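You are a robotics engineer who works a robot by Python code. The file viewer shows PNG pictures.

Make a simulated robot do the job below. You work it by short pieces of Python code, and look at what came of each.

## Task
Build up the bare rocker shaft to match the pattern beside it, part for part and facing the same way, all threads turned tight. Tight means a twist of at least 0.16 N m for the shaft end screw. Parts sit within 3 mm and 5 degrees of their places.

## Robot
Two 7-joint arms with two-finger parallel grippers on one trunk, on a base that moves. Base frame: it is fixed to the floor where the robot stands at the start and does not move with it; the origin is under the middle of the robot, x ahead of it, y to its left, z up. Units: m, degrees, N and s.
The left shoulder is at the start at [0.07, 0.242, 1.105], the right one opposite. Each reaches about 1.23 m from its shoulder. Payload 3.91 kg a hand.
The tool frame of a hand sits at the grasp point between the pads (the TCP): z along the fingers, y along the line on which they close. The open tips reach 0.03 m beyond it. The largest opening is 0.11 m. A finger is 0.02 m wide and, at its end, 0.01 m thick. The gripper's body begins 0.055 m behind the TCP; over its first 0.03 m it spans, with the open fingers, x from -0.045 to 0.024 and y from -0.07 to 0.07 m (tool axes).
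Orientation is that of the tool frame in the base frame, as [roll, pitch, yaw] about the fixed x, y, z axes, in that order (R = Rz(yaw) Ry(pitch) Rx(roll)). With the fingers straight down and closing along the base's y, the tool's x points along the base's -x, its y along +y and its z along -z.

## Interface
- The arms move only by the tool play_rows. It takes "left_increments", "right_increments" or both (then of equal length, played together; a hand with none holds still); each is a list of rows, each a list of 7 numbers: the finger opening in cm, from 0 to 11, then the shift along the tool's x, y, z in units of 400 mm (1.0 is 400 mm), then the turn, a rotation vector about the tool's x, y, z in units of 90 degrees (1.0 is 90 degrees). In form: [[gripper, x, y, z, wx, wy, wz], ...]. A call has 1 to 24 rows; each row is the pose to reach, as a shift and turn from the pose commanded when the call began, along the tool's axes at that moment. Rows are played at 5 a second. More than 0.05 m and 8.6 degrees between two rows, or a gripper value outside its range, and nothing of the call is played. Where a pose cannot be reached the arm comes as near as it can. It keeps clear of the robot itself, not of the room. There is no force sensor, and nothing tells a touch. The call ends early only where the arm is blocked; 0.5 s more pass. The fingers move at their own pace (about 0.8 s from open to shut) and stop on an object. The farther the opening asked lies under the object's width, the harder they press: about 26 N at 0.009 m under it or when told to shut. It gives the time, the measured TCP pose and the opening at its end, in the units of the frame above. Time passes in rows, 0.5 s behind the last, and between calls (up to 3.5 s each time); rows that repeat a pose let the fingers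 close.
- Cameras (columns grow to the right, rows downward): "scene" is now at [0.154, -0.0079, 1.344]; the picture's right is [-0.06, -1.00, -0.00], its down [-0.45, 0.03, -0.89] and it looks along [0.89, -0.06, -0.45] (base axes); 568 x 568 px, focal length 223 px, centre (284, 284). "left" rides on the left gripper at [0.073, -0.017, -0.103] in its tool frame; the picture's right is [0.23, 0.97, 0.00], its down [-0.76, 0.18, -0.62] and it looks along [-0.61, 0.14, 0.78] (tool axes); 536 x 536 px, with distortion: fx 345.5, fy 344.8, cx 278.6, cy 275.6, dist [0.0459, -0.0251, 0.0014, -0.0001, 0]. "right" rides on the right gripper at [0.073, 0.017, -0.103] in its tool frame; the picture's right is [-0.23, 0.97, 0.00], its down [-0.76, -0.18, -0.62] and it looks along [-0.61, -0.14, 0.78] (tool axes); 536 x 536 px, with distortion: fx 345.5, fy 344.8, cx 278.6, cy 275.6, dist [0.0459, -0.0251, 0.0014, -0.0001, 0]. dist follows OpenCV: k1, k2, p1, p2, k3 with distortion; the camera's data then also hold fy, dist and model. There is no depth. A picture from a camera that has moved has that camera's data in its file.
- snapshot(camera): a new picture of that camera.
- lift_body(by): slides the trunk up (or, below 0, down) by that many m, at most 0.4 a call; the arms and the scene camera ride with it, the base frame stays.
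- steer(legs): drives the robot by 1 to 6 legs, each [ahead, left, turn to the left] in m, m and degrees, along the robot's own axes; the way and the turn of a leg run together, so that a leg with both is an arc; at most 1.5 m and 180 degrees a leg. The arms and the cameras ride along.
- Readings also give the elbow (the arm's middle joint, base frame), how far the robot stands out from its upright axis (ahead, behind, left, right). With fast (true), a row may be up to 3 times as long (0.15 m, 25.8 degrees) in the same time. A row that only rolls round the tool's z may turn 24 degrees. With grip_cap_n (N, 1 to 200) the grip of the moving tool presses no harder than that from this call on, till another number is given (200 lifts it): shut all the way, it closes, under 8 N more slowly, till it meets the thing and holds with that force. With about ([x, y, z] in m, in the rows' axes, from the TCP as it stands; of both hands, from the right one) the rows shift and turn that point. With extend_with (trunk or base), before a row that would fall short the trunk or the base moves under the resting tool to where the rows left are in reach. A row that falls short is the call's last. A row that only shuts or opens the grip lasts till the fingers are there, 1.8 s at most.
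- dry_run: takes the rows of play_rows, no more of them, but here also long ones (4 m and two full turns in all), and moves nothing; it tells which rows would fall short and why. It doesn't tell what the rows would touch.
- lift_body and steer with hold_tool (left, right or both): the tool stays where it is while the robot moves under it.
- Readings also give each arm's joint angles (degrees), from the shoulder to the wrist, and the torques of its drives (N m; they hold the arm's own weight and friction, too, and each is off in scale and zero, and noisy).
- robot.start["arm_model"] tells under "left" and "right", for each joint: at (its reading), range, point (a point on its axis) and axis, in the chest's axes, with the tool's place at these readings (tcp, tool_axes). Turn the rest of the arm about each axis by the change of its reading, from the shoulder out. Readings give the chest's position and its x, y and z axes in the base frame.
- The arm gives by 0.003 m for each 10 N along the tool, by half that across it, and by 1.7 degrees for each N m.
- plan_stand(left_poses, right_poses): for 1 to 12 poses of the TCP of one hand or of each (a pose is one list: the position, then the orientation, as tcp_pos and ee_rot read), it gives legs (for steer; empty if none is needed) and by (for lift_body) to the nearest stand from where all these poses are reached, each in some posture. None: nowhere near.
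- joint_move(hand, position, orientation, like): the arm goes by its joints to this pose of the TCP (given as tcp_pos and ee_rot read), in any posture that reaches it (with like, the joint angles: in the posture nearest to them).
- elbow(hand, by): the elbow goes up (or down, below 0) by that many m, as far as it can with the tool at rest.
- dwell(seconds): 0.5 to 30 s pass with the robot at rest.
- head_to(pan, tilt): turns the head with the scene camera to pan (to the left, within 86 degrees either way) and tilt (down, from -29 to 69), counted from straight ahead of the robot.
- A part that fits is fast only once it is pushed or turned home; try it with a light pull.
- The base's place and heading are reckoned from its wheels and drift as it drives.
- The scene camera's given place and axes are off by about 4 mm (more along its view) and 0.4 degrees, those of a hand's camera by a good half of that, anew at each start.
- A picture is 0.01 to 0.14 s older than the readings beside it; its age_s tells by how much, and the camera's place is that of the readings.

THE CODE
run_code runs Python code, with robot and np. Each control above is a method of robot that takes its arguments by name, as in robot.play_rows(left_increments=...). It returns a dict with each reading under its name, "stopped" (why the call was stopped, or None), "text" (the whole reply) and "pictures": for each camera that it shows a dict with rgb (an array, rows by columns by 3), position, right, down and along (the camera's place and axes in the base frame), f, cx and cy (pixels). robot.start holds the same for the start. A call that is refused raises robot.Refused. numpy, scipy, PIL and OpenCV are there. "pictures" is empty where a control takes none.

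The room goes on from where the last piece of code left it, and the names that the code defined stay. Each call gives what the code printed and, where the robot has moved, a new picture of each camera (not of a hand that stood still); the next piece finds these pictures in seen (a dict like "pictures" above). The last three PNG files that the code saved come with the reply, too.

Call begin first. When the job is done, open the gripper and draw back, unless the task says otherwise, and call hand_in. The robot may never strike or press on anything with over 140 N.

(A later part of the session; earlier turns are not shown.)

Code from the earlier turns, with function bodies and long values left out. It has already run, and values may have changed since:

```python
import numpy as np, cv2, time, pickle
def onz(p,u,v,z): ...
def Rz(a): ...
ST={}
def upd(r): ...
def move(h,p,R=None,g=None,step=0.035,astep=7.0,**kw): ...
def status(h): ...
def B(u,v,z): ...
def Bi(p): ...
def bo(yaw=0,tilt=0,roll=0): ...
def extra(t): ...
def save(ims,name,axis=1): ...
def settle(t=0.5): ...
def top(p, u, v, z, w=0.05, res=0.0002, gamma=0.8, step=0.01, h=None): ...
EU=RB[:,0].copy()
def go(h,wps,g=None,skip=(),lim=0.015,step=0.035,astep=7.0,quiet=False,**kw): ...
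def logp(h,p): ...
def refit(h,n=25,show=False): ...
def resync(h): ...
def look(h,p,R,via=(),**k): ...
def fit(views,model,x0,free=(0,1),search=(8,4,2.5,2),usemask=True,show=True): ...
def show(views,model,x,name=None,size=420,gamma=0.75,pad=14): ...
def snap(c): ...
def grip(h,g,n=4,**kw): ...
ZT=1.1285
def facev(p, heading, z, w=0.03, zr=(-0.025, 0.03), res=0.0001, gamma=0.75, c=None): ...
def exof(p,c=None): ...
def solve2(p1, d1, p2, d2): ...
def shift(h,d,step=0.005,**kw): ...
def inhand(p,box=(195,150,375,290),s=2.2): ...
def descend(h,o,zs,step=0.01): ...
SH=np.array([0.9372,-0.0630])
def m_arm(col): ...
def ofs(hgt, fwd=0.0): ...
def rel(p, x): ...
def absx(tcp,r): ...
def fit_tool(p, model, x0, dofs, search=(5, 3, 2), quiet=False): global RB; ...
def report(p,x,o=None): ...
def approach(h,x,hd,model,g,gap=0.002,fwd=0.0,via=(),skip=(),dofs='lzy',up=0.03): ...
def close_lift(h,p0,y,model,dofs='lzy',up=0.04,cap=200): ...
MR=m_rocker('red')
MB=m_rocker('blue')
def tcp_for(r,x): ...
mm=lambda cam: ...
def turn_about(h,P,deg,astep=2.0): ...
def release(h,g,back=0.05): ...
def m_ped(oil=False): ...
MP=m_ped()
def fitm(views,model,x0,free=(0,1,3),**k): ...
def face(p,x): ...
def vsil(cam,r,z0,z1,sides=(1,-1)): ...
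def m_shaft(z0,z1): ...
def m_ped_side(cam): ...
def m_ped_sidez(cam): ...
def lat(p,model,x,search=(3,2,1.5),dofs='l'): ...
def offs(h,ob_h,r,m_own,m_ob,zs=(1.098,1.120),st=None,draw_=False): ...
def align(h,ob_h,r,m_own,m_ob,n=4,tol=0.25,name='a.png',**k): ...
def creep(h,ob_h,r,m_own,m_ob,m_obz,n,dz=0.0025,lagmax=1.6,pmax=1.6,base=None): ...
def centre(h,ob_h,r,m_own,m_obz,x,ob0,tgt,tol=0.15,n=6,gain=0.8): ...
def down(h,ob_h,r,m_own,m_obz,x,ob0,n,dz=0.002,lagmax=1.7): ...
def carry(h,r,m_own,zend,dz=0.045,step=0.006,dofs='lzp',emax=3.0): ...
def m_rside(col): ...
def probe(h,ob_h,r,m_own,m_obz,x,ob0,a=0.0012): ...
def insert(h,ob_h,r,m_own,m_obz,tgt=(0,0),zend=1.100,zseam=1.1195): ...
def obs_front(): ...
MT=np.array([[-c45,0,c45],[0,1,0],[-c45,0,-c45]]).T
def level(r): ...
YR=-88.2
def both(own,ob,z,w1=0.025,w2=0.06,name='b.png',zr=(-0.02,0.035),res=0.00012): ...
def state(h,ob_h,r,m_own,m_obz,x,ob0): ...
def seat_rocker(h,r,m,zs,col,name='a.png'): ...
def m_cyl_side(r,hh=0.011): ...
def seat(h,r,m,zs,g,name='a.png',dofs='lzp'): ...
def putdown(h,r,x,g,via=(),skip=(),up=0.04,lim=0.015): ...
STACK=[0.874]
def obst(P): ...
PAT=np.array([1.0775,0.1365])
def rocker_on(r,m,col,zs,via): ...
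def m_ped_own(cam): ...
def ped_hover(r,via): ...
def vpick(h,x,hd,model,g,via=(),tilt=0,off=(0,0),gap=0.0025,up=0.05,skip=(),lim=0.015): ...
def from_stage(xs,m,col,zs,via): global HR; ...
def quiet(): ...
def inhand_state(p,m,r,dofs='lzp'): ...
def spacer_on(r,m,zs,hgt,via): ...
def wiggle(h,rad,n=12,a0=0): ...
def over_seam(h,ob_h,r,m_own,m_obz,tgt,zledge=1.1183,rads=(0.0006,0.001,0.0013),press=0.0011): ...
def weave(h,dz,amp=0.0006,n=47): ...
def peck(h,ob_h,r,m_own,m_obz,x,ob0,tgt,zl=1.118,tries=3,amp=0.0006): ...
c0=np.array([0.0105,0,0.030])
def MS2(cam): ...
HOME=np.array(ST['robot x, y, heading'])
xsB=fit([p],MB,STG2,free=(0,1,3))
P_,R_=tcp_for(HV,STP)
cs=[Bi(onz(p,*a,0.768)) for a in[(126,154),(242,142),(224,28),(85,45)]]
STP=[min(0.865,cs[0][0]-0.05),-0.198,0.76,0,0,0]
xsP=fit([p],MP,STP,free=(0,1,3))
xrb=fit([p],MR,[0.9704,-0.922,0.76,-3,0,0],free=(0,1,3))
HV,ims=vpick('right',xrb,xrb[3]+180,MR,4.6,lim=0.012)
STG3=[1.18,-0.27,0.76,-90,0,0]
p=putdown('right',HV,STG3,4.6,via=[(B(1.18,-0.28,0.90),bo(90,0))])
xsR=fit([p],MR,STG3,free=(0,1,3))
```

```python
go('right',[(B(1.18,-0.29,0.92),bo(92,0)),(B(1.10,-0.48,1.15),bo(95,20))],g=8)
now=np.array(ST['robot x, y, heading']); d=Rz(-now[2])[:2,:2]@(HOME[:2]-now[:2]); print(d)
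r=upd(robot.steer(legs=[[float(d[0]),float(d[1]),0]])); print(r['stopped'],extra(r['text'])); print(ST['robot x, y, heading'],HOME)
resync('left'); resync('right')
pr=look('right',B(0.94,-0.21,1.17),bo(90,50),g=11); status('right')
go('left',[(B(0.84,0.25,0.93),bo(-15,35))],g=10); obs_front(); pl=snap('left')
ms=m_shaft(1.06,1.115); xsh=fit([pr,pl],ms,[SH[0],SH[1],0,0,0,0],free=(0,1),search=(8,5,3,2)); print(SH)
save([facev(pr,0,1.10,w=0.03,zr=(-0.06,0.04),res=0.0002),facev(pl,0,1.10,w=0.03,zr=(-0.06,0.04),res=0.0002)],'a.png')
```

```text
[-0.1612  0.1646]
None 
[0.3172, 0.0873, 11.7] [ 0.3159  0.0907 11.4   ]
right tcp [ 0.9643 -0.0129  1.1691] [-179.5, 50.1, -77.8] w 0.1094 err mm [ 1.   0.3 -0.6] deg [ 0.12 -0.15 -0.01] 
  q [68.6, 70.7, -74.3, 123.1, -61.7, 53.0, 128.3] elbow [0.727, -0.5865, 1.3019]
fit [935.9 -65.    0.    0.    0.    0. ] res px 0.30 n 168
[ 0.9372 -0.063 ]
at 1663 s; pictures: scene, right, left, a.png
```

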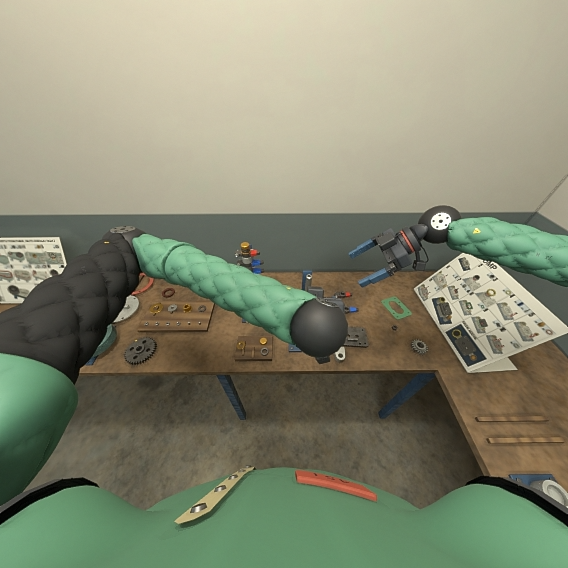

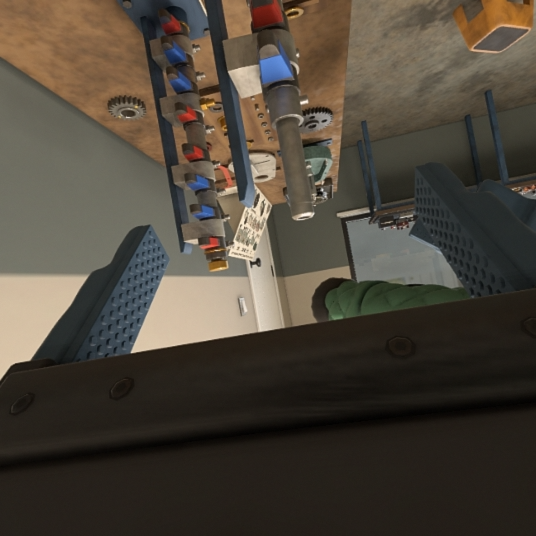

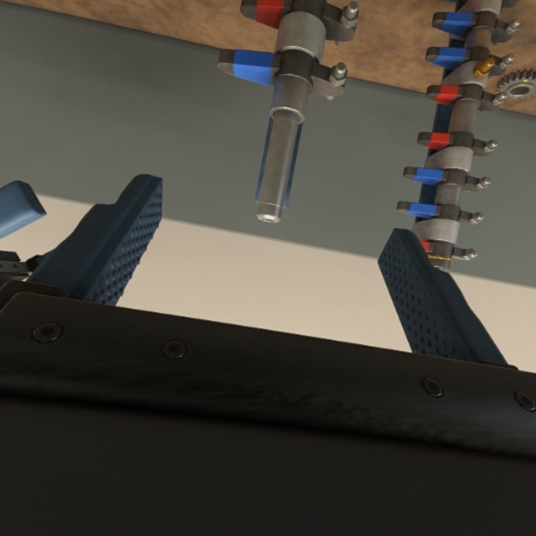

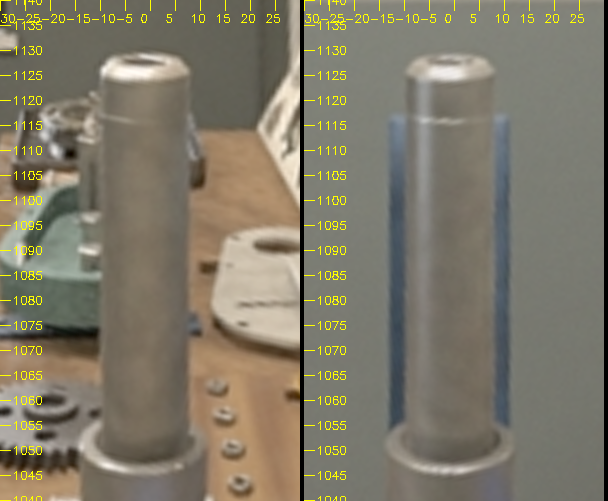

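```python
xsh=fit([pr,pl],ms,[0.9359,-0.062,0,0,0,0],free=(0,1),search=(2.5,2,1.5)); dS=xsh[:2]-SH; SH=xsh[:2].copy(); PAT=PAT+dS; print(SH,PAT)
y=fit_tool(pr,MB,[SH[0],SH[1],1.0117,-88,0,0],'lzy'); print(y)
p=look('right',B(1.088,-0.285,0.86),bo(90,25),via=[(B(0.98,-0.27,1.08),bo(90,45)),(B(1.07,-0.28,0.93),bo(90,35))],g=4.4)
xsB=fit([p],MB,xsB,free=(0,1,3)); xsR=fit([p],MR,xsR,free=(0,1,3)); save(show([p],MB,xsB,size=300)+show([p],MR,xsR,size=300),'a.png'); status('right')
```

```text
fit [936.  -62.1   0.    0.    0.    0. ] res px 0.24 n 168
[ 0.936  -0.0621] [1.0763 0.1374]
[  0.9367  -0.0621   1.0113 -88.4375   0.       0.    ]
fit [1091.2 -271.3  760.   -89.1    0.     0. ] res px 0.32 n 176
fit [1180.4 -270.9  760.   -88.8    0.     0. ] res px 0.25 n 163
right tcp [ 1.1231 -0.0572  0.8596] [-179.8, 25.2, -78.2] w 0.0446 err mm [ 0.3 -0.5  0. ] deg [ 0.21 -0.18 -0.03] 
  q [63.7, 54.4, -89.2, 92.7, -84.5, 55.0, 120.5] elbow [0.8172, -0.4845, 1.2172]
at 1668 s; pictures: scene, right, a.png
```

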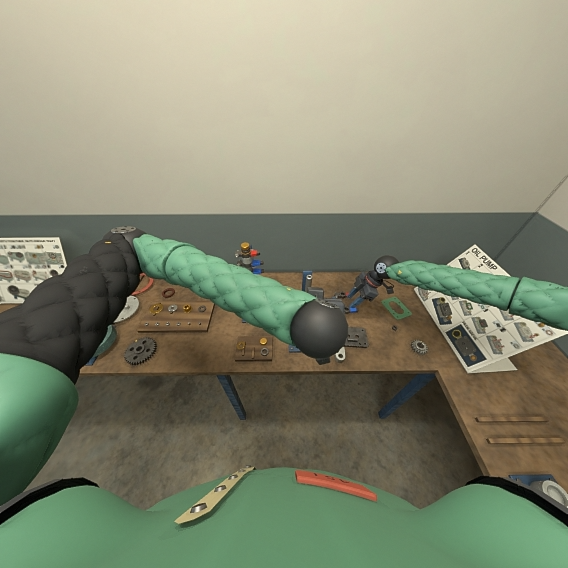

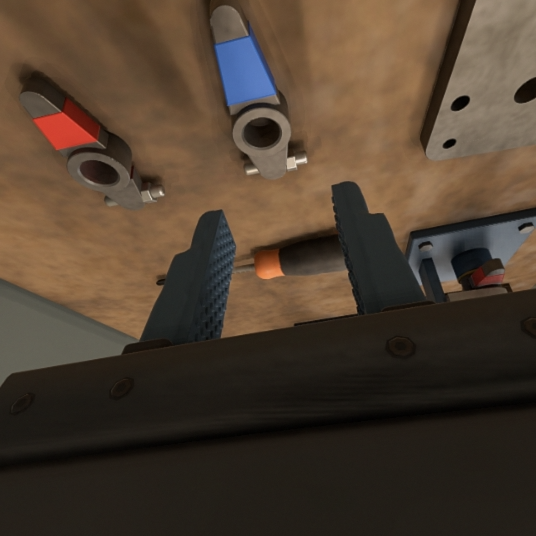

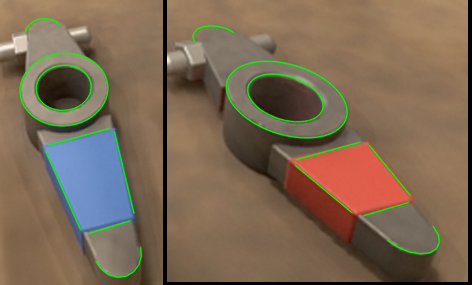

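```python
ok=from_stage(xsB,MB,'blue',1.0517,via=[]); print(ok); status('right')
```

```text
in hand: fwd -0.1 left -0.6 base above corner -11.3 | yaw -180.0 pitch -0.1 roll -0.1
err (array([-1.1,  0.5, -1.1]), array([ 0.01, -0.09, -0.06]))
in hand: fwd -0.5 left -0.6 base above corner -2.2 | yaw 179.8 pitch -0.0 roll -0.1
in hand: fwd -0.5 left 0.9 base above corner -2.5 | yaw -179.5 pitch -0.0 roll -0.1
width 0.0297 0.0297
hover [0.78 1.51]
 centre 1131.9 [0.73 1.56]
 centre 1132.1 [0.28 0.57]
 down z 1128.9 lag -0.8 [-0.26  1.34] [ 0.06 -0.04]
 down z 1126.9 lag -0.3 [0.04 1.05] [0.03 0.04]
 down z 1124.9 lag 0.1 [-0.3  1. ] [ 0.05 -0.03]
 down z 1122.6 lag 0.2 [-0.33  0.89] [ 0.04 -0.  ]
 down z 1119.9 lag -0.2 [-0.25  1.12] [0.03 0.  ]
 centre 1119.9 [-0.25  1.12]
 centre 1120.0 [-0.2   0.88]
 centre 1119.9 [ 0.36 -0.26]
 centre 1119.7 [-0.13  0.1 ]
 centre 1119.6 [-0.11  0.11]
 down z 1118.1 lag 0.4 [-0.09  0.24] [ 0.04 -0.02]
 down z 1116.0 lag 0.4 [0.15 0.79] [0.01 0.02]
 down z 1114.3 lag 0.6 [0.17 0.69] [-0.05  0.1 ]
 down z 1112.5 lag 0.9 [0.28 0.85] [-0.    0.05]
 down z 1108.6 lag -0.0 [0.25 0.67] [ 0.04 -0.04]
 down z 1105.1 lag 0.2 [0.32 0.64] [ 0.29 -0.36]
 down z 1101.2 lag 0.2 [0.29 0.72] [ 0.18 -0.17]
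True
 z cmd 1057.7 err [ 0.2 -0.1 -0.1] slip -0.05 pitch 0.09 0.0297
before [ 936.3  -63.3 1057.6  -88.5]
seated [ 935.4  -63.3 1052.2  -88.4] [-0.7 -0.1  0.2]
released [ 935.9  -62.1 1051.6  -88.6]
True
right tcp [0.9413 0.0832 1.1171] [-179.7, 45.1, -76.9] w 0.0376 err mm [-0.   0.8 -1.3] deg [ 0.15 -0.18 -0.2 ] 
  q [70.2, 60.0, -80.3, 124.8, -78.0, 50.2, 143.4] elbow [0.8019, -0.5221, 1.2683]
at 1710 s; pictures: scene, right, c.png, b.png, a.png
```

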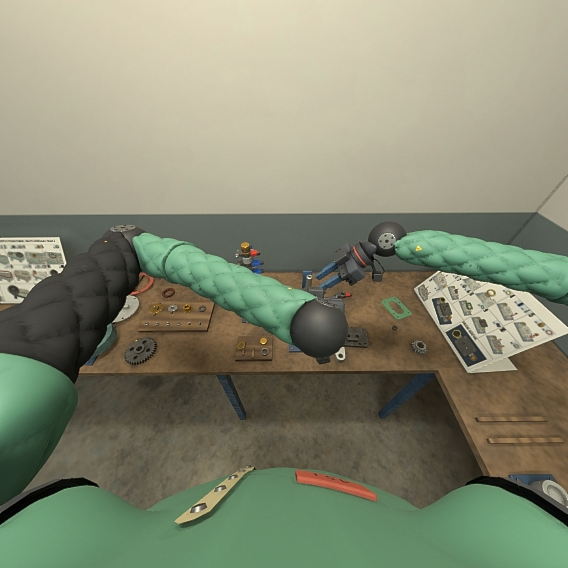

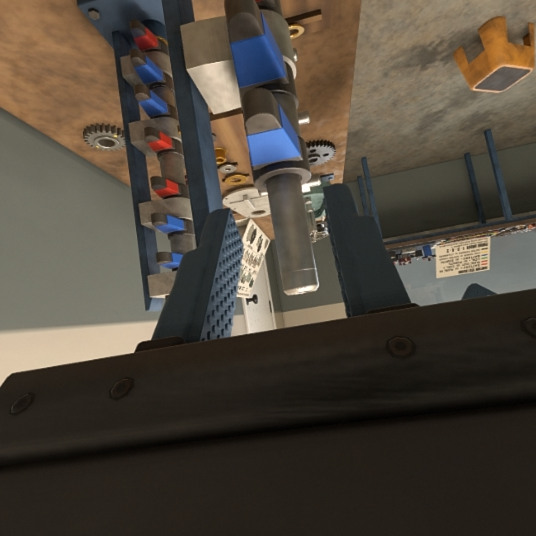

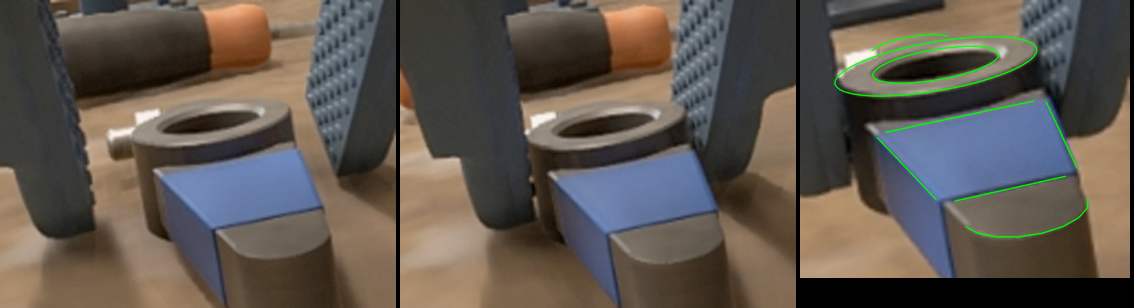

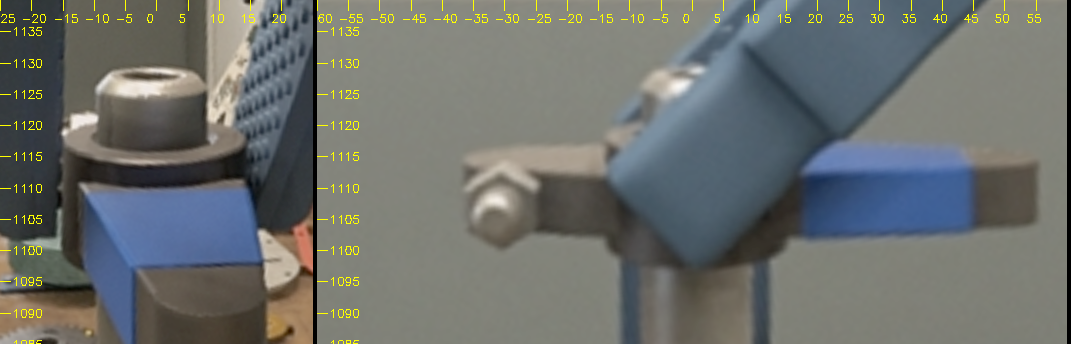

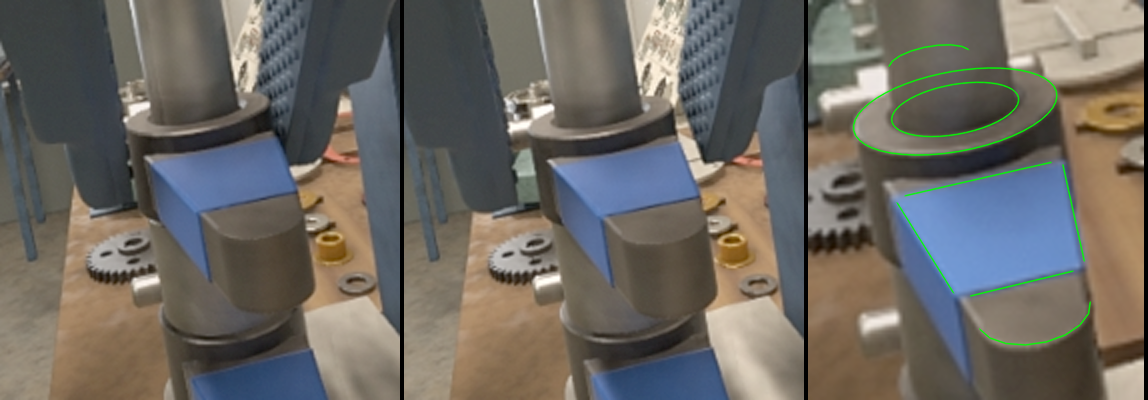

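```python
go('right',[(B(0.937,-0.17,1.15),bo(90,45)),(B(0.93,-0.27,1.17),bo(90,30))],g=8,quiet=True)
p=look('left',B(0.825,-0.199,0.87),bo(0,30),via=[(B(0.815,-0.07,0.95),bo(-3,45))],g=5.0)
x=fit([p],MP,[0.8645,-0.2,0.76,-0.4,0,0],free=(0,1,3)); im=show([p],MP,x,size=330)
p0,y=approach('left',x,x[3],MP,5.0,dofs='lz',up=0.035,gap=0.0008,fwd=0.008)
y=fit_tool(p0,MP,y,'flz'); report(p0,y)
p,y2,ims=close_lift('left',p0,y,MP,dofs='lzp'); save(im+ims+show([p],MP,y2,size=330),'a.png')
HP=(rel(p,y2)[0],MT); status('left')
```

```text
fit [ 863.4 -202.   760.    -0.     0.     0. ] res px 0.27 n 158
in hand: fwd 6.0 left -0.3 base above corner -10.9 | yaw -0.2 pitch 0.1 roll 0.0
err (array([2.7, 0.7, 0. ]), array([-0.12, -0.08,  0.22]))
in hand: fwd 5.2 left -0.2 base above corner -2.8 | yaw -0.2 pitch 0.1 roll 0.1
in hand: fwd 7.5 left 0.1 base above corner -3.2 | yaw -0.2 pitch 0.1 roll 0.1
in hand: fwd 7.5 left 0.1 base above corner -2.6 | yaw -0.2 pitch -0.2 roll 0.1
width 0.0342 0.0342
left tcp [ 0.8694 -0.0243  0.8301] [179.9, 44.9, -168.1] w 0.0342 err mm [4.2 1.6 0.7] deg [0.05 0.11 0.21] 
  q [60.2, 3.9, -112.0, 106.1, 12.4, -96.8, 114.3] elbow [0.7863, 0.4317, 1.0914]
at 1724 s; pictures: scene, right, left, a.png
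```

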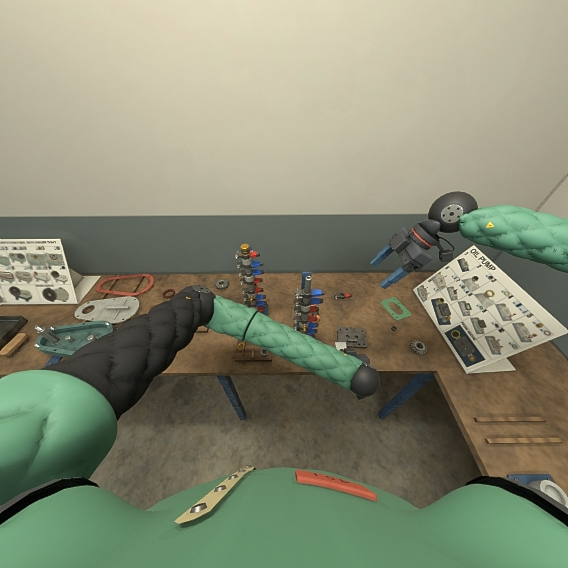

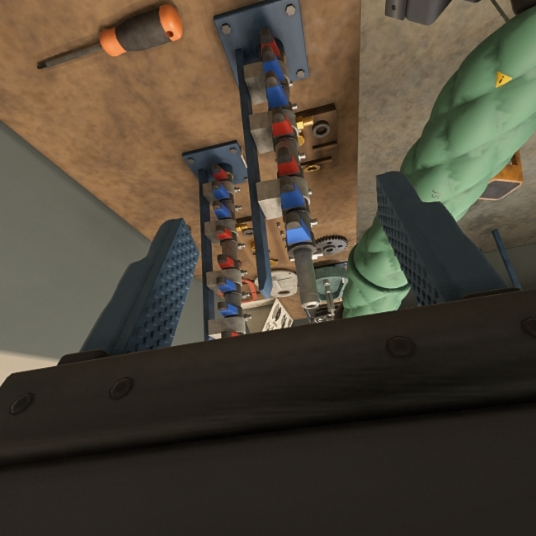

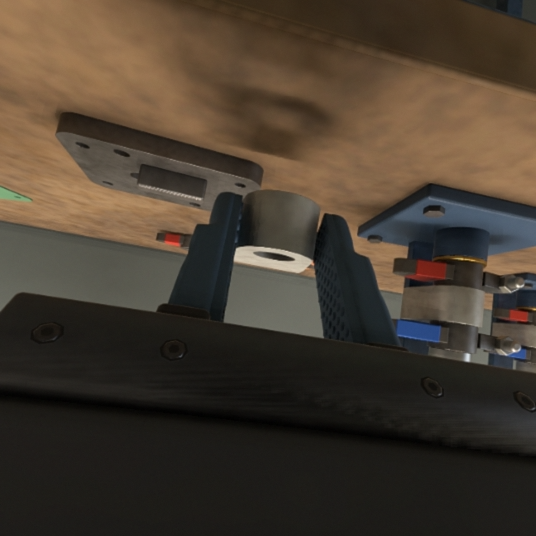

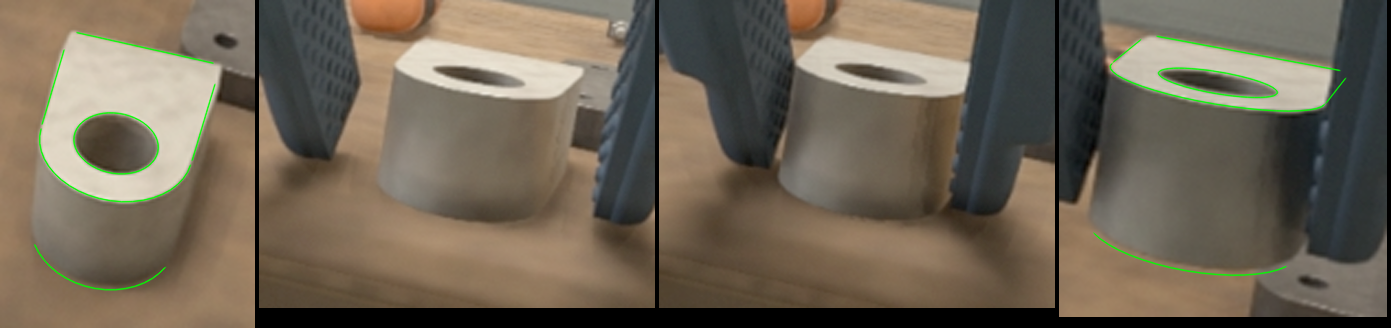

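```python
code='''
OWNGAP=[0.024]
def state(h,ob_h,r,m_own,m_obz,x,ob0):
    own=snap(h); ob=snap(ob_h); ob.update({k:ob0[k] for k in('position','right','down','along','tcp')})
    x=fit_tool(ob,m_obz,x,'lz',search=(5,2.5,2)); zb=min(x[2],1.124); lo=STACK[0]+0.003
    a=max(lo,zb-0.05); s1=lat(own,m_shaft(a,max(a+0.006,zb-OWNGAP[0])),[SH[0],SH[1],0,0,0,0],search=(4,2.5,1.5))
    if 's2' not in ob0:
        a=max(lo,zb-0.035); ob0['s2']=lat(ob,m_shaft(a,max(a+0.006,zb-0.010)),[SH[0],SH[1],0,0,0,0],search=(3.5,2,1.5))
    s2=ob0['s2']; xo=absx(own['tcp'],r)
    o=((B(*s1[:3])-B(*xo[:3]))@exof(own)*1000,(B(*s2[:3])-B(*x[:3]))@exof(ob)*1000)
    return x,o,inhand_state(own,m_own,r),own,ob
'''
exec(code); open('lib.py','a').write(code); OWNGAP[0]=0.010
logp('left',snap('left'))
go('left',[(B(0.82,-0.15,0.90),bo(0,45)),(B(0.825,-0.06,0.98),bo(0,45))],quiet=True); settle(); logp('left',snap('left'))
go('left',[(B(0.83,-0.06,1.07),bo(0,45))],quiet=True); settle(); logp('left',snap('left')); refit('left',n=3,show=True)
P_,R_=tcp_for(HP,[SH[0],SH[1],ZT+0.03,0,0,0])
go('left',[(B(0.835,-0.06,1.19),bo(0,45)),(P_,R_)],step=0.025,quiet=True); settle(); logp('left',snap('left')); refit('left',n=3,show=True)
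move('left',*tcp_for(HP,[SH[0],SH[1],ZT+0.008,0,0,0]),step=0.01)
oh=look('right',B(0.985,-0.175,1.22),bo(100,15),g=11); own=snap('left'); logp('left',own); x=absx(own['tcp'],HP)
yo=fit([oh],MP,x,free=(0,1,3)); im=show([oh],MP,yo,size=400,pad=25); HP=(HP[0],HP[1]@Rz(yo[3]-x[3]))
ob=look('right',B(0.94,-0.185,1.165),bo(90,55))
move('left',*tcp_for(HP,[SH[0],SH[1],ZT+0.004,0,0,0]),step=0.003); settle(0.8)
own,ob,o,ims=offs('left','right',HP,MP,m_ped_side,draw_=True); print('hover',np.round(o,2),'in hand',inhand_state(own,MP,HP)); save(im+ims,'a.png'); both(own,ob,ZT,w1=0.03,w2=0.048); status('left')
```

```text
refit left 3 [0.8 0.7 0.6] [0.06 0.05 0.24] rms [0.96 0.25 0.54 0.01 0.01 0.02]
refit left 3 [ 0.1 -0.3  0.6] [0.02 0.09 0.01] rms [1.51 0.24 0.96 0.04 0.05 0.1 ]
fit [ 936.8  -63.5 1135.1   -1.     0.1    0.1] res px 0.47 n 141
hover [ 0.33 -0.54] in hand (np.float64(-0.06000962050653485), np.float64(0.2398179140475952))
left tcp [0.9093 0.1255 1.1634] [179.9, 45.3, -167.2] w 0.0342 err mm [ 1.1 -0.2 -0.4] deg [ 0.14 -0.28 -0.13] 
  q [96.0, 19.0, -105.2, 130.9, 44.0, -96.1, 116.0] elbow [0.8152, 0.5834, 1.4222]
at 1738 s; pictures: scene, right, left, a.png, b.png
```

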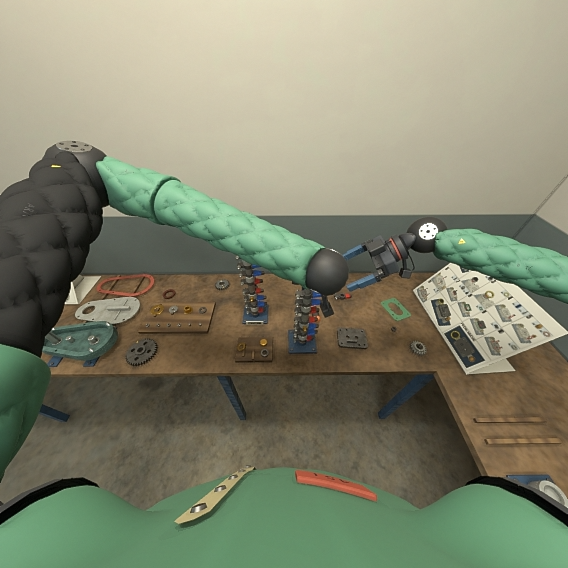

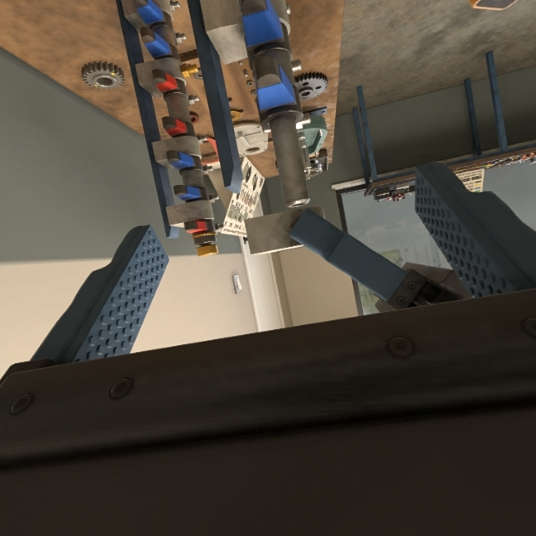

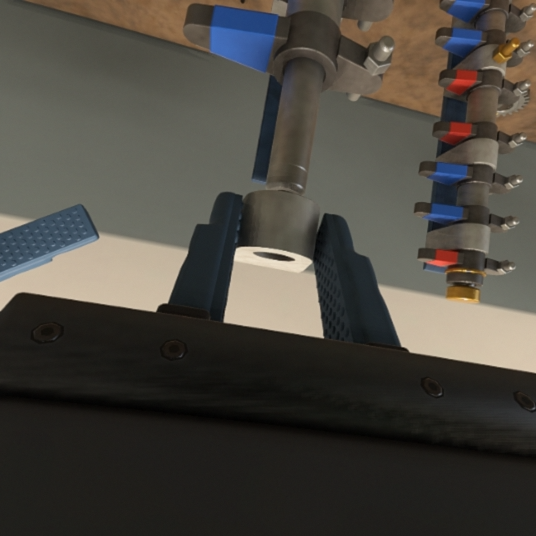

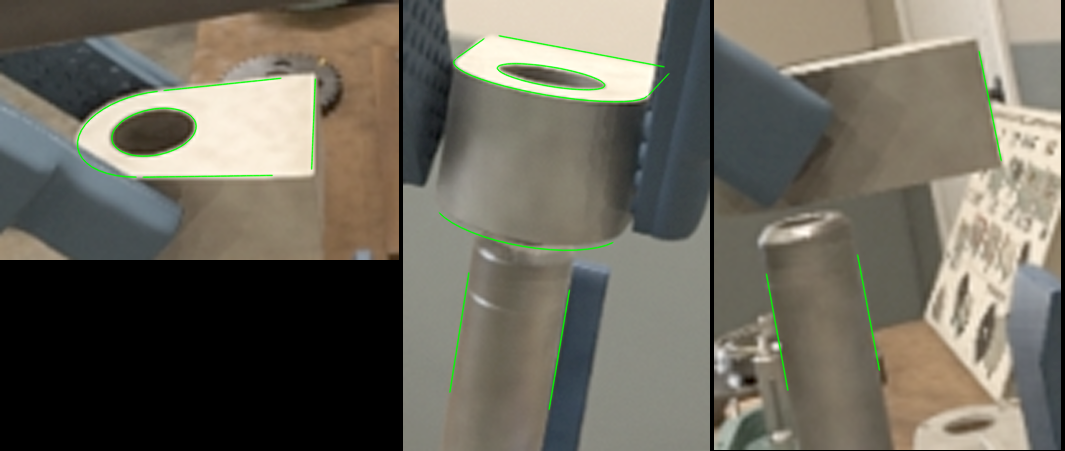

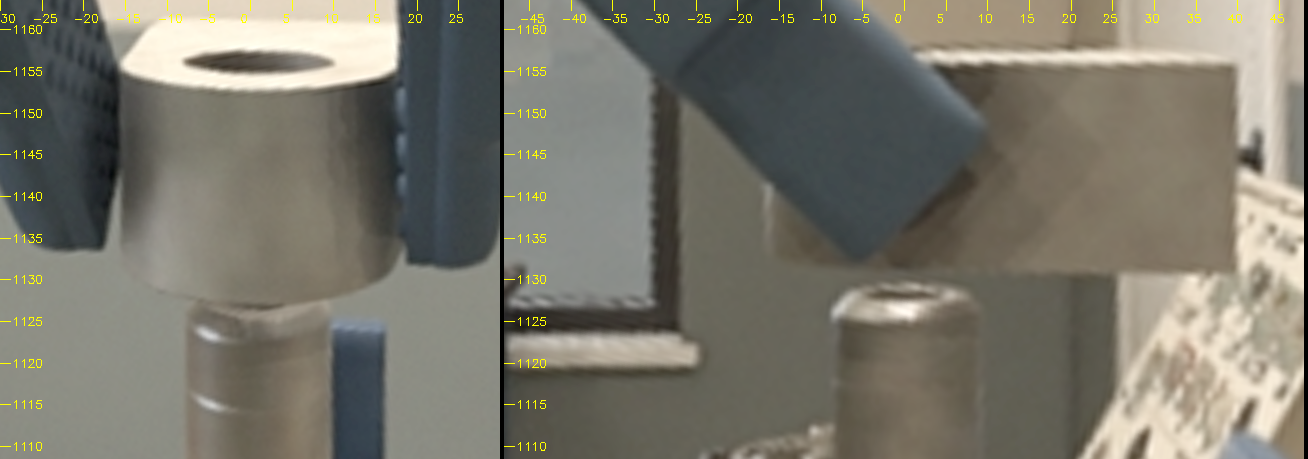

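```python
code='''
def start_insert(h,ob_h,r,m_own,m_obz,tgt,zseam=1.1205):
    settle(0.5); ob0=snap(ob_h); own=snap(h); x=absx(own['tcp'],r); s=lat(ob0,m_shaft(max(1.095,STACK[0]+0.003),1.122),[SH[0],SH[1],0,0,0,0],search=(3.5,2.5,1.5)); x[:2]+=s[:2]-SH; ob0['s2']=s
    x=fit_tool(ob0,m_obz,x,'lz'); tgt=np.array(tgt,float)
    x=centre(h,ob_h,r,m_own,m_obz,x,ob0,tgt,tol=0.35,n=4,gain=0.6)
    n=int(np.ceil((x[2]-zseam)/0.003)); x,own,ob,ok=down(h,ob_h,r,m_own,m_obz,x,ob0,n,dz=(x[2]-zseam)/n,lagmax=1.9)
    return x,ob0,own,ob,ok
'''
exec(code); open('lib.py','a').write(code)
x,ob0,own,ob,ok=start_insert('left','right',HP,MP,m_ped_sidez,(0.26,-0.45)); print(ok)
if ok:
    x,tg=probe('left','right',HP,MP,m_ped_sidez,x,ob0,a=0.0014); print(tg)
    x,own,ob,ok=peck('left','right',HP,MP,m_ped_sidez,x,ob0,tg,tries=2); print(ok)
    if ok: x,own,ob,ok=down('left','right',HP,MP,m_ped_sidez,x,ob0,4,dz=0.0015)
both(own,ob,1.11,w1=0.03,w2=0.048,res=0.00016)
```

```text
centre 1132.7 [ 0.15 -0.5 ]
 down z 1130.8 lag 0.5 [-0.08 -1.1 ] [-0.08  0.31]
 down z 1128.1 lag 0.3 [-0.08 -0.22] [-0.06  0.38]
 down z 1125.2 lag -0.2 [-0.37 -1.07] [-0.04  0.38]
 down z 1123.5 lag 0.5 [-0.39 -0.45] [-0.04  0.38]
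 down z 1121.1 lag 0.6 [ 0.46 -0.98] [-0.02  0.31]
True
 play 0 [-0.71  1.02]
 play 1 [-1.18  0.41]
[ 0.1518 -0.3838]
 centre 1121.3 [ 0.6  -0.01]
 centre 1120.6 [ 0.48 -0.27]
 centre 1120.6 [ 0.48 -0.3 ]
 centre 1120.2 [-0.5  -0.38]
 centre 1120.1 [-0.46 -0.37]
weave z 1116.9 [ 0.37 -0.16] [-0.05 -0.27]
True
 down z 1116.1 lag 0.8 [ 0.27 -0.1 ] [-0.06 -0.33]
 down z 1114.1 lag 0.3 [ 0.3  -0.17] [-0.08 -0.47]
 down z 1112.4 lag 0.1 [ 0.05 -0.54] [-0.08 -0.51]
 down z 1110.5 lag -0.4 [ 0.43 -0.64] [-0.08 -0.45]
at 1770 s; pictures: scene, left, b.png
```

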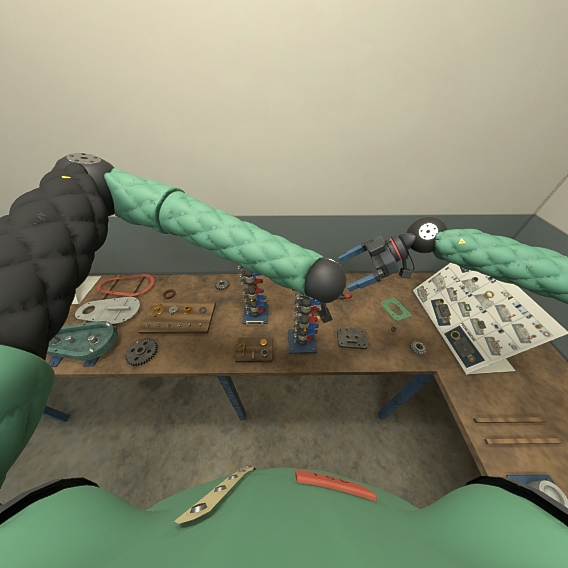

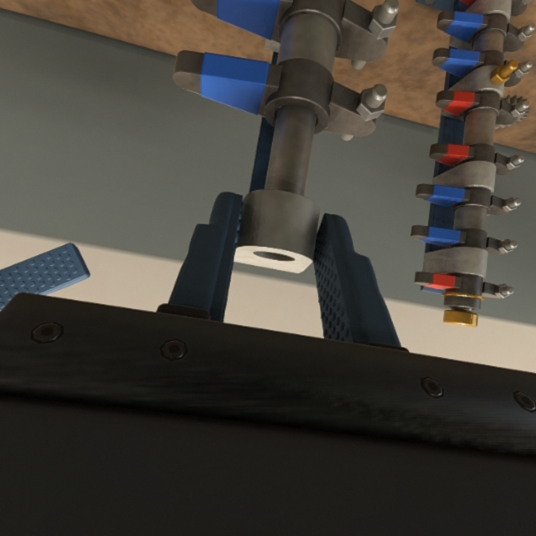

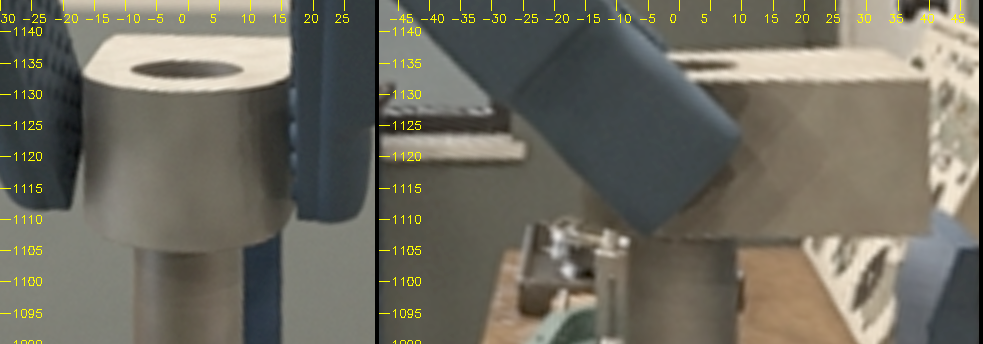

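```python
shift('left',-0.0003*EU)
x,own,ob,ok=down('left','right',HP,MP,m_ped_sidez,x,ob0,4,dz=0.0015,lagmax=1.9); print(ok)
if ok: x,own,ob,ok=down('left','right',HP,MP,m_ped_sidez,x,ob0,4,dz=0.003,lagmax=2.2)
print(ok); both(own,ob,1.10,w1=0.03,w2=0.048,res=0.00016)
if ok: p2=seat('left',HP,MP,1.0697,4.6); STACK[0]=1.0937; status('left')
```

```text
down z 1109.5 lag 0.5 [ 0.27 -0.15] [-0.07 -0.42]
 down z 1107.9 lag 0.5 [ 0.27 -0.18] [-0.08 -0.45]
 down z 1106.1 lag 0.1 [ 0.28 -0.21] [-0.11 -0.53]
 down z 1104.2 lag -0.2 [ 0.31 -0.13] [-0.08 -0.59]
True
 down z 1101.6 lag 0.3 [ 0.31 -0.26] [ 0.07 -0.43]
 down z 1098.7 lag 0.4 [ 0.33 -0.35] [ 0.27 -1.1 ]
 down z 1094.8 lag -0.4 [ 0.27 -0.39] [ 0.34 -1.29]
 down z 1091.8 lag -0.4 [ 0.29 -0.33] [0.08 0.01]
True
 z cmd 1075.7 err [ 0.9 -0.1 -0.3] slip 0.05 pitch 0.21 0.0337
seated [ 1.1 -0.2 -0. ]
left tcp [0.8737 0.1185 1.1347] [179.9, 45.3, -167.2] w 0.0463 err mm [-0.1  0.9 -1.9] deg [ 0.14 -0.28 -0.13] 
  q [93.6, 17.3, -106.5, 133.6, 41.9, -99.4, 119.6] elbow [0.8218, 0.5665, 1.3984]
at 1785 s; pictures: scene, left, b.png, a.png
```

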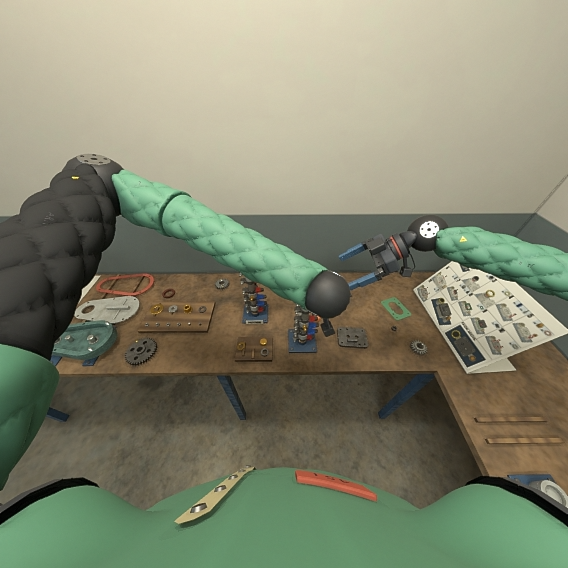

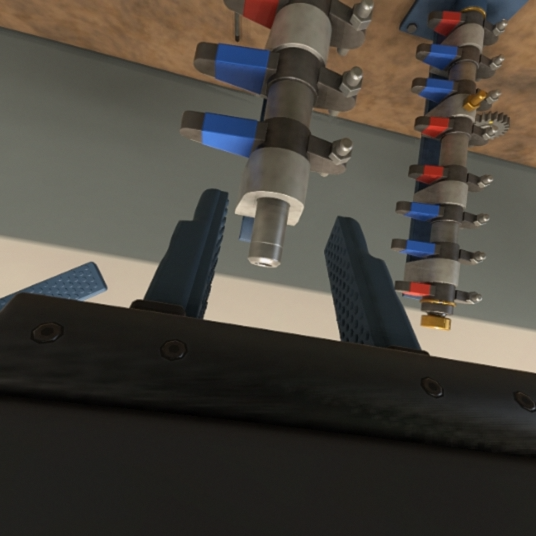

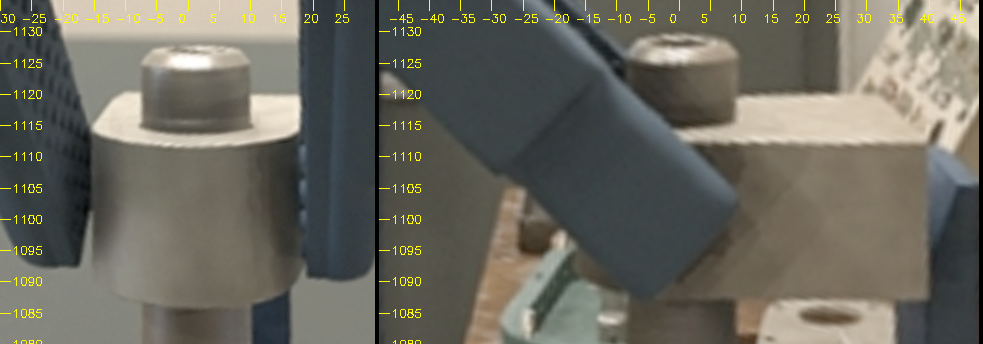

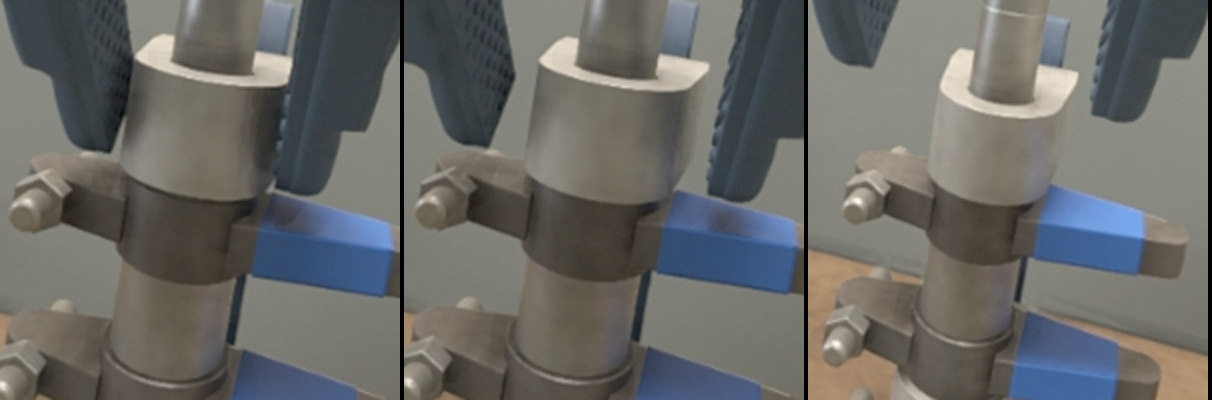

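```python
code='''
OWNM=[None]
def state(h,ob_h,r,m_own,m_obz,x,ob0):
    own=snap(h); ob=snap(ob_h); ob.update({k:ob0[k] for k in('position','right','down','along','tcp')})
    x=fit_tool(ob,m_obz,x,'lz',search=(5,2.5,2)); zb=min(x[2],1.13)
    s1=lat(own,OWNM[0](zb),[SH[0],SH[1],0,0,0,0],search=(4,2.5,1.5))
    s2=ob0['s2']; xo=absx(own['tcp'],r)
    o=((B(*s1[:3])-B(*xo[:3]))@exof(own)*1000,(B(*s2[:3])-B(*x[:3]))@exof(ob)*1000)
    return x,o,inhand_state(own,m_own,r),own,ob
'''
exec(code); open('lib.py','a').write(code)
OWNM[0]=lambda zb: (lambda cam: vsil(cam,0.0088,1.096,max(1.101,zb-0.010),sides=(-1,)))
go('right',[(B(0.97,-0.27,1.12),bo(90,45))],g=4.4); obs_front()
p0,y=approach('right',xsR,xsR[3]+180,MR,4.4,via=[(B(1.12,-0.29,0.95),bo(90,45))])
p,y,ims=close_lift('right',p0,y,MR); HR=level(rel(p,y)); save(ims+show([p],MR,y,size=330),'c.png')
d=MT.T@(HR[0]-c0); assert abs(ST['right_grip_width']-0.0295)<0.001 and abs(d[1])<0.0013 and abs(d[0])<0.004
P_,R_=tcp_for(HR,[SH[0],SH[1],ZT+0.03,YR,0,0])
go('right',[(B(1.08,-0.27,0.92),bo(88,45)),(B(0.96,-0.24,1.08),bo(88,45)),(B(0.945,-0.17,1.18),bo(88,45)),(P_,R_)],quiet=True)
move('right',*tcp_for(HR,[SH[0],SH[1],ZT+0.003,YR,0,0]),step=0.008); settle(0.8)
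own,ob,o,ims=offs('right','left',HR,MR,m_rside('red')); print('hover',np.round(o,2)); both(own,ob,1.12,zr=(-0.03,0.035))
s1=lat(own,OWNM[0](1.13),[SH[0],SH[1],0,0,0,0],search=(4,2.5,1.5)); print((B(*s1[:3])-B(*absx(own['tcp'],HR)[:3]))@exof(own)*1000)
```

```text
in hand: fwd 0.1 left -1.4 base above corner -10.8 | yaw -179.7 pitch -0.0 roll 0.1
err (array([0.6, 0.4, 0.5]), array([-0.03,  0.09, -0.01]))
in hand: fwd -0.4 left -0.9 base above corner -3.3 | yaw -179.7 pitch 0.0 roll 0.1
in hand: fwd -0.4 left -0.0 base above corner -3.6 | yaw 179.3 pitch 0.0 roll 0.1
width 0.0295 0.0295
hover [-0.61  0.09]
-0.670660432455787
at 1804 s; pictures: scene, right, left, c.png, b.png
```

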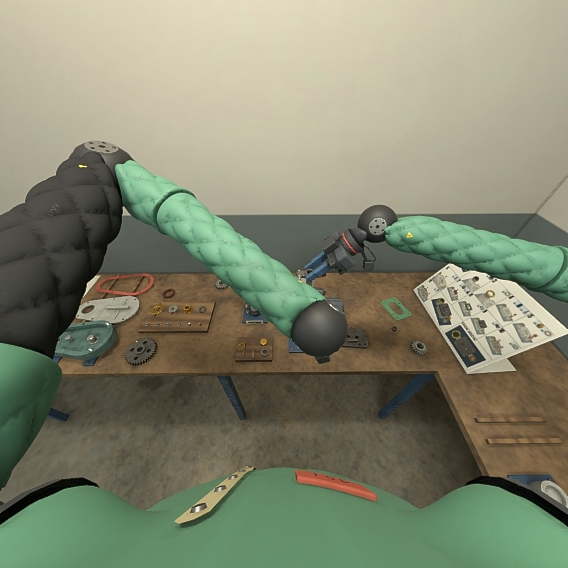

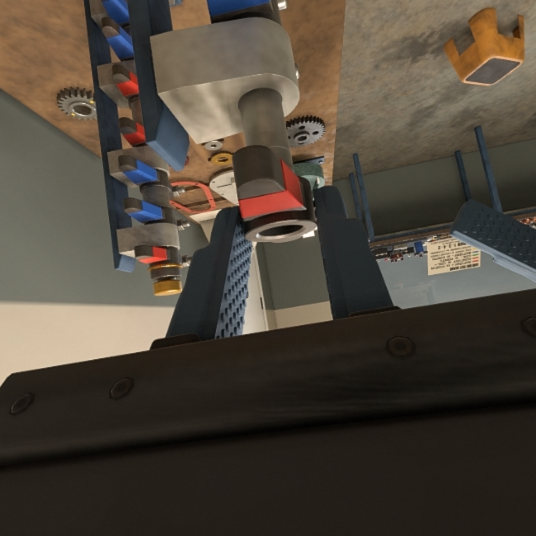

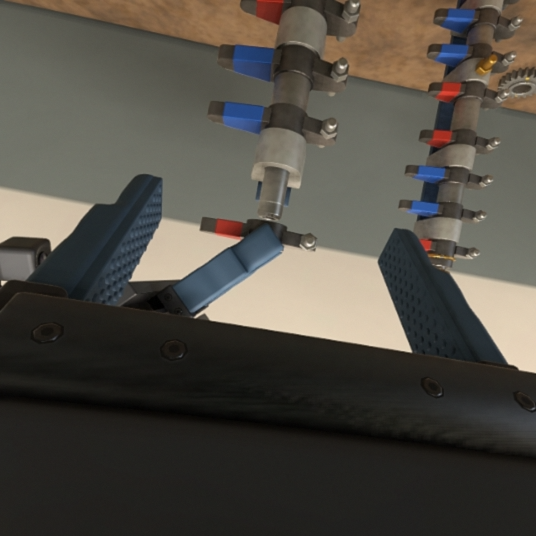

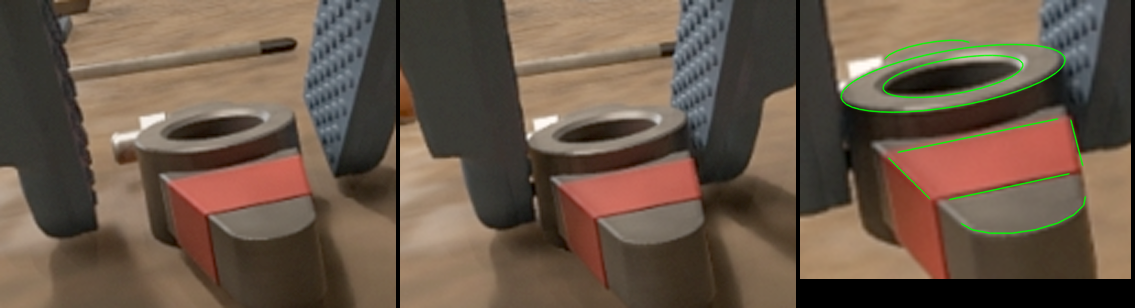

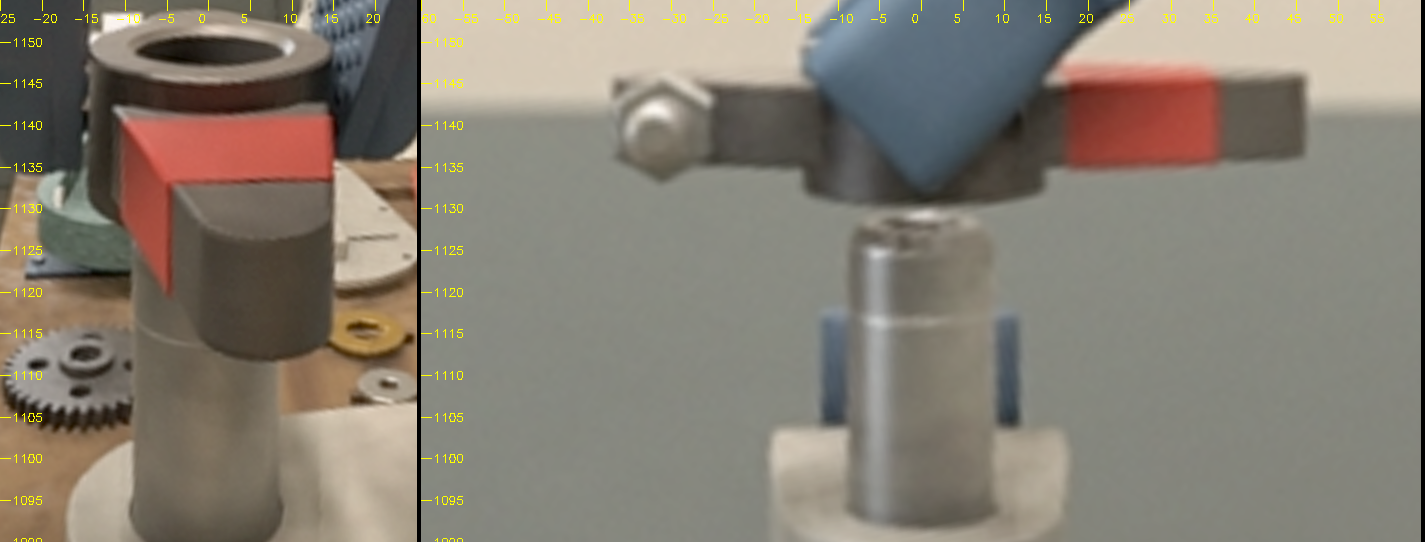

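```python
mo=m_rside('red')
x,ob0,own,ob,ok=start_insert('right','left',HR,MR,mo,(0,0.4)); print(ok)
if ok:
    x=centre('right','left',HR,MR,mo,x,ob0,np.array([0,0.4]),tol=0.25,n=4,gain=0.6)
    x,own,ob,ok=down('right','left',HR,MR,mo,x,ob0,5,dz=0.002); print(ok)
if ok: x,own,ob,ok=down('right','left',HR,MR,mo,x,ob0,3,dz=0.003,lagmax=2.2); print(ok)
both(own,ob,1.105,res=0.00016)
if ok: seat_rocker('right',HR,MR,1.0937,'red'); STACK[0]=1.1117; status('right')
```

```text
centre 1132.7 [-0.63  0.08]
 centre 1132.3 [0.21 0.13]
 down z 1129.0 lag -0.3 [0.61 0.79] [ 0.25 -0.44]
 down z 1126.6 lag 0.2 [0.16 0.53] [ 0.21 -0.37]
 down z 1123.2 lag -0.2 [0.57 0.56] [ 0.17 -0.32]
 down z 1120.5 lag 0.0 [0.57 0.31] [ 0.17 -0.32]
True
 centre 1120.5 [0.57 0.33]
 centre 1120.7 [0.42 0.96]
 centre 1120.9 [0.07 0.82]
 centre 1120.9 [0.52 0.55]
 centre 1121.1 [0.21 0.44]
 down z 1119.4 lag 0.3 [0.04 0.32] [ 0.16 -0.29]
 down z 1116.7 lag -0.5 [-0.08  0.17] [ 0.13 -0.26]
 down z 1114.3 lag -0.8 [0.02 0.29] [ 0.09 -0.19]
 down z 1113.0 lag -0.1 [-0.41  0.09] [ 0.16 -0.31]
 down z 1110.8 lag -0.4 [-0.47  0.16] [ 0.21 -0.38]
True
 down z 1107.5 lag -0.3 [-0.37  0.13] [ 0.41 -0.66]
 down z 1104.4 lag -0.4 [-0.76  0.15] [ 0.46 -0.76]
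 down z 1101.9 lag 0.1 [-0.57  0.31] [ 0.38 -0.66]
True
 z cmd 1099.7 err [-0.1 -0.5 -0.6] slip -0.06 pitch 0.12 0.0295
before [ 935.8  -63.1 1099.2  -87.5]
seated [ 935.9  -61.8 1093.1  -87.8] [-0.2  0.8 -0.8]
released [ 935.8  -62.1 1093.3  -87.6]
right tcp [0.9408 0.0821 1.161 ] [179.9, 45.0, -76.0] w 0.0375 err mm [-0.8 -1.  -0.5] deg [-0.02  0.07 -0.25] 
  q [68.8, 59.6, -73.9, 125.3, -76.2, 55.4, 144.5] elbow [0.8042, -0.5206, 1.2709]
at 1831 s; pictures: scene, right, b.png, a.png
```

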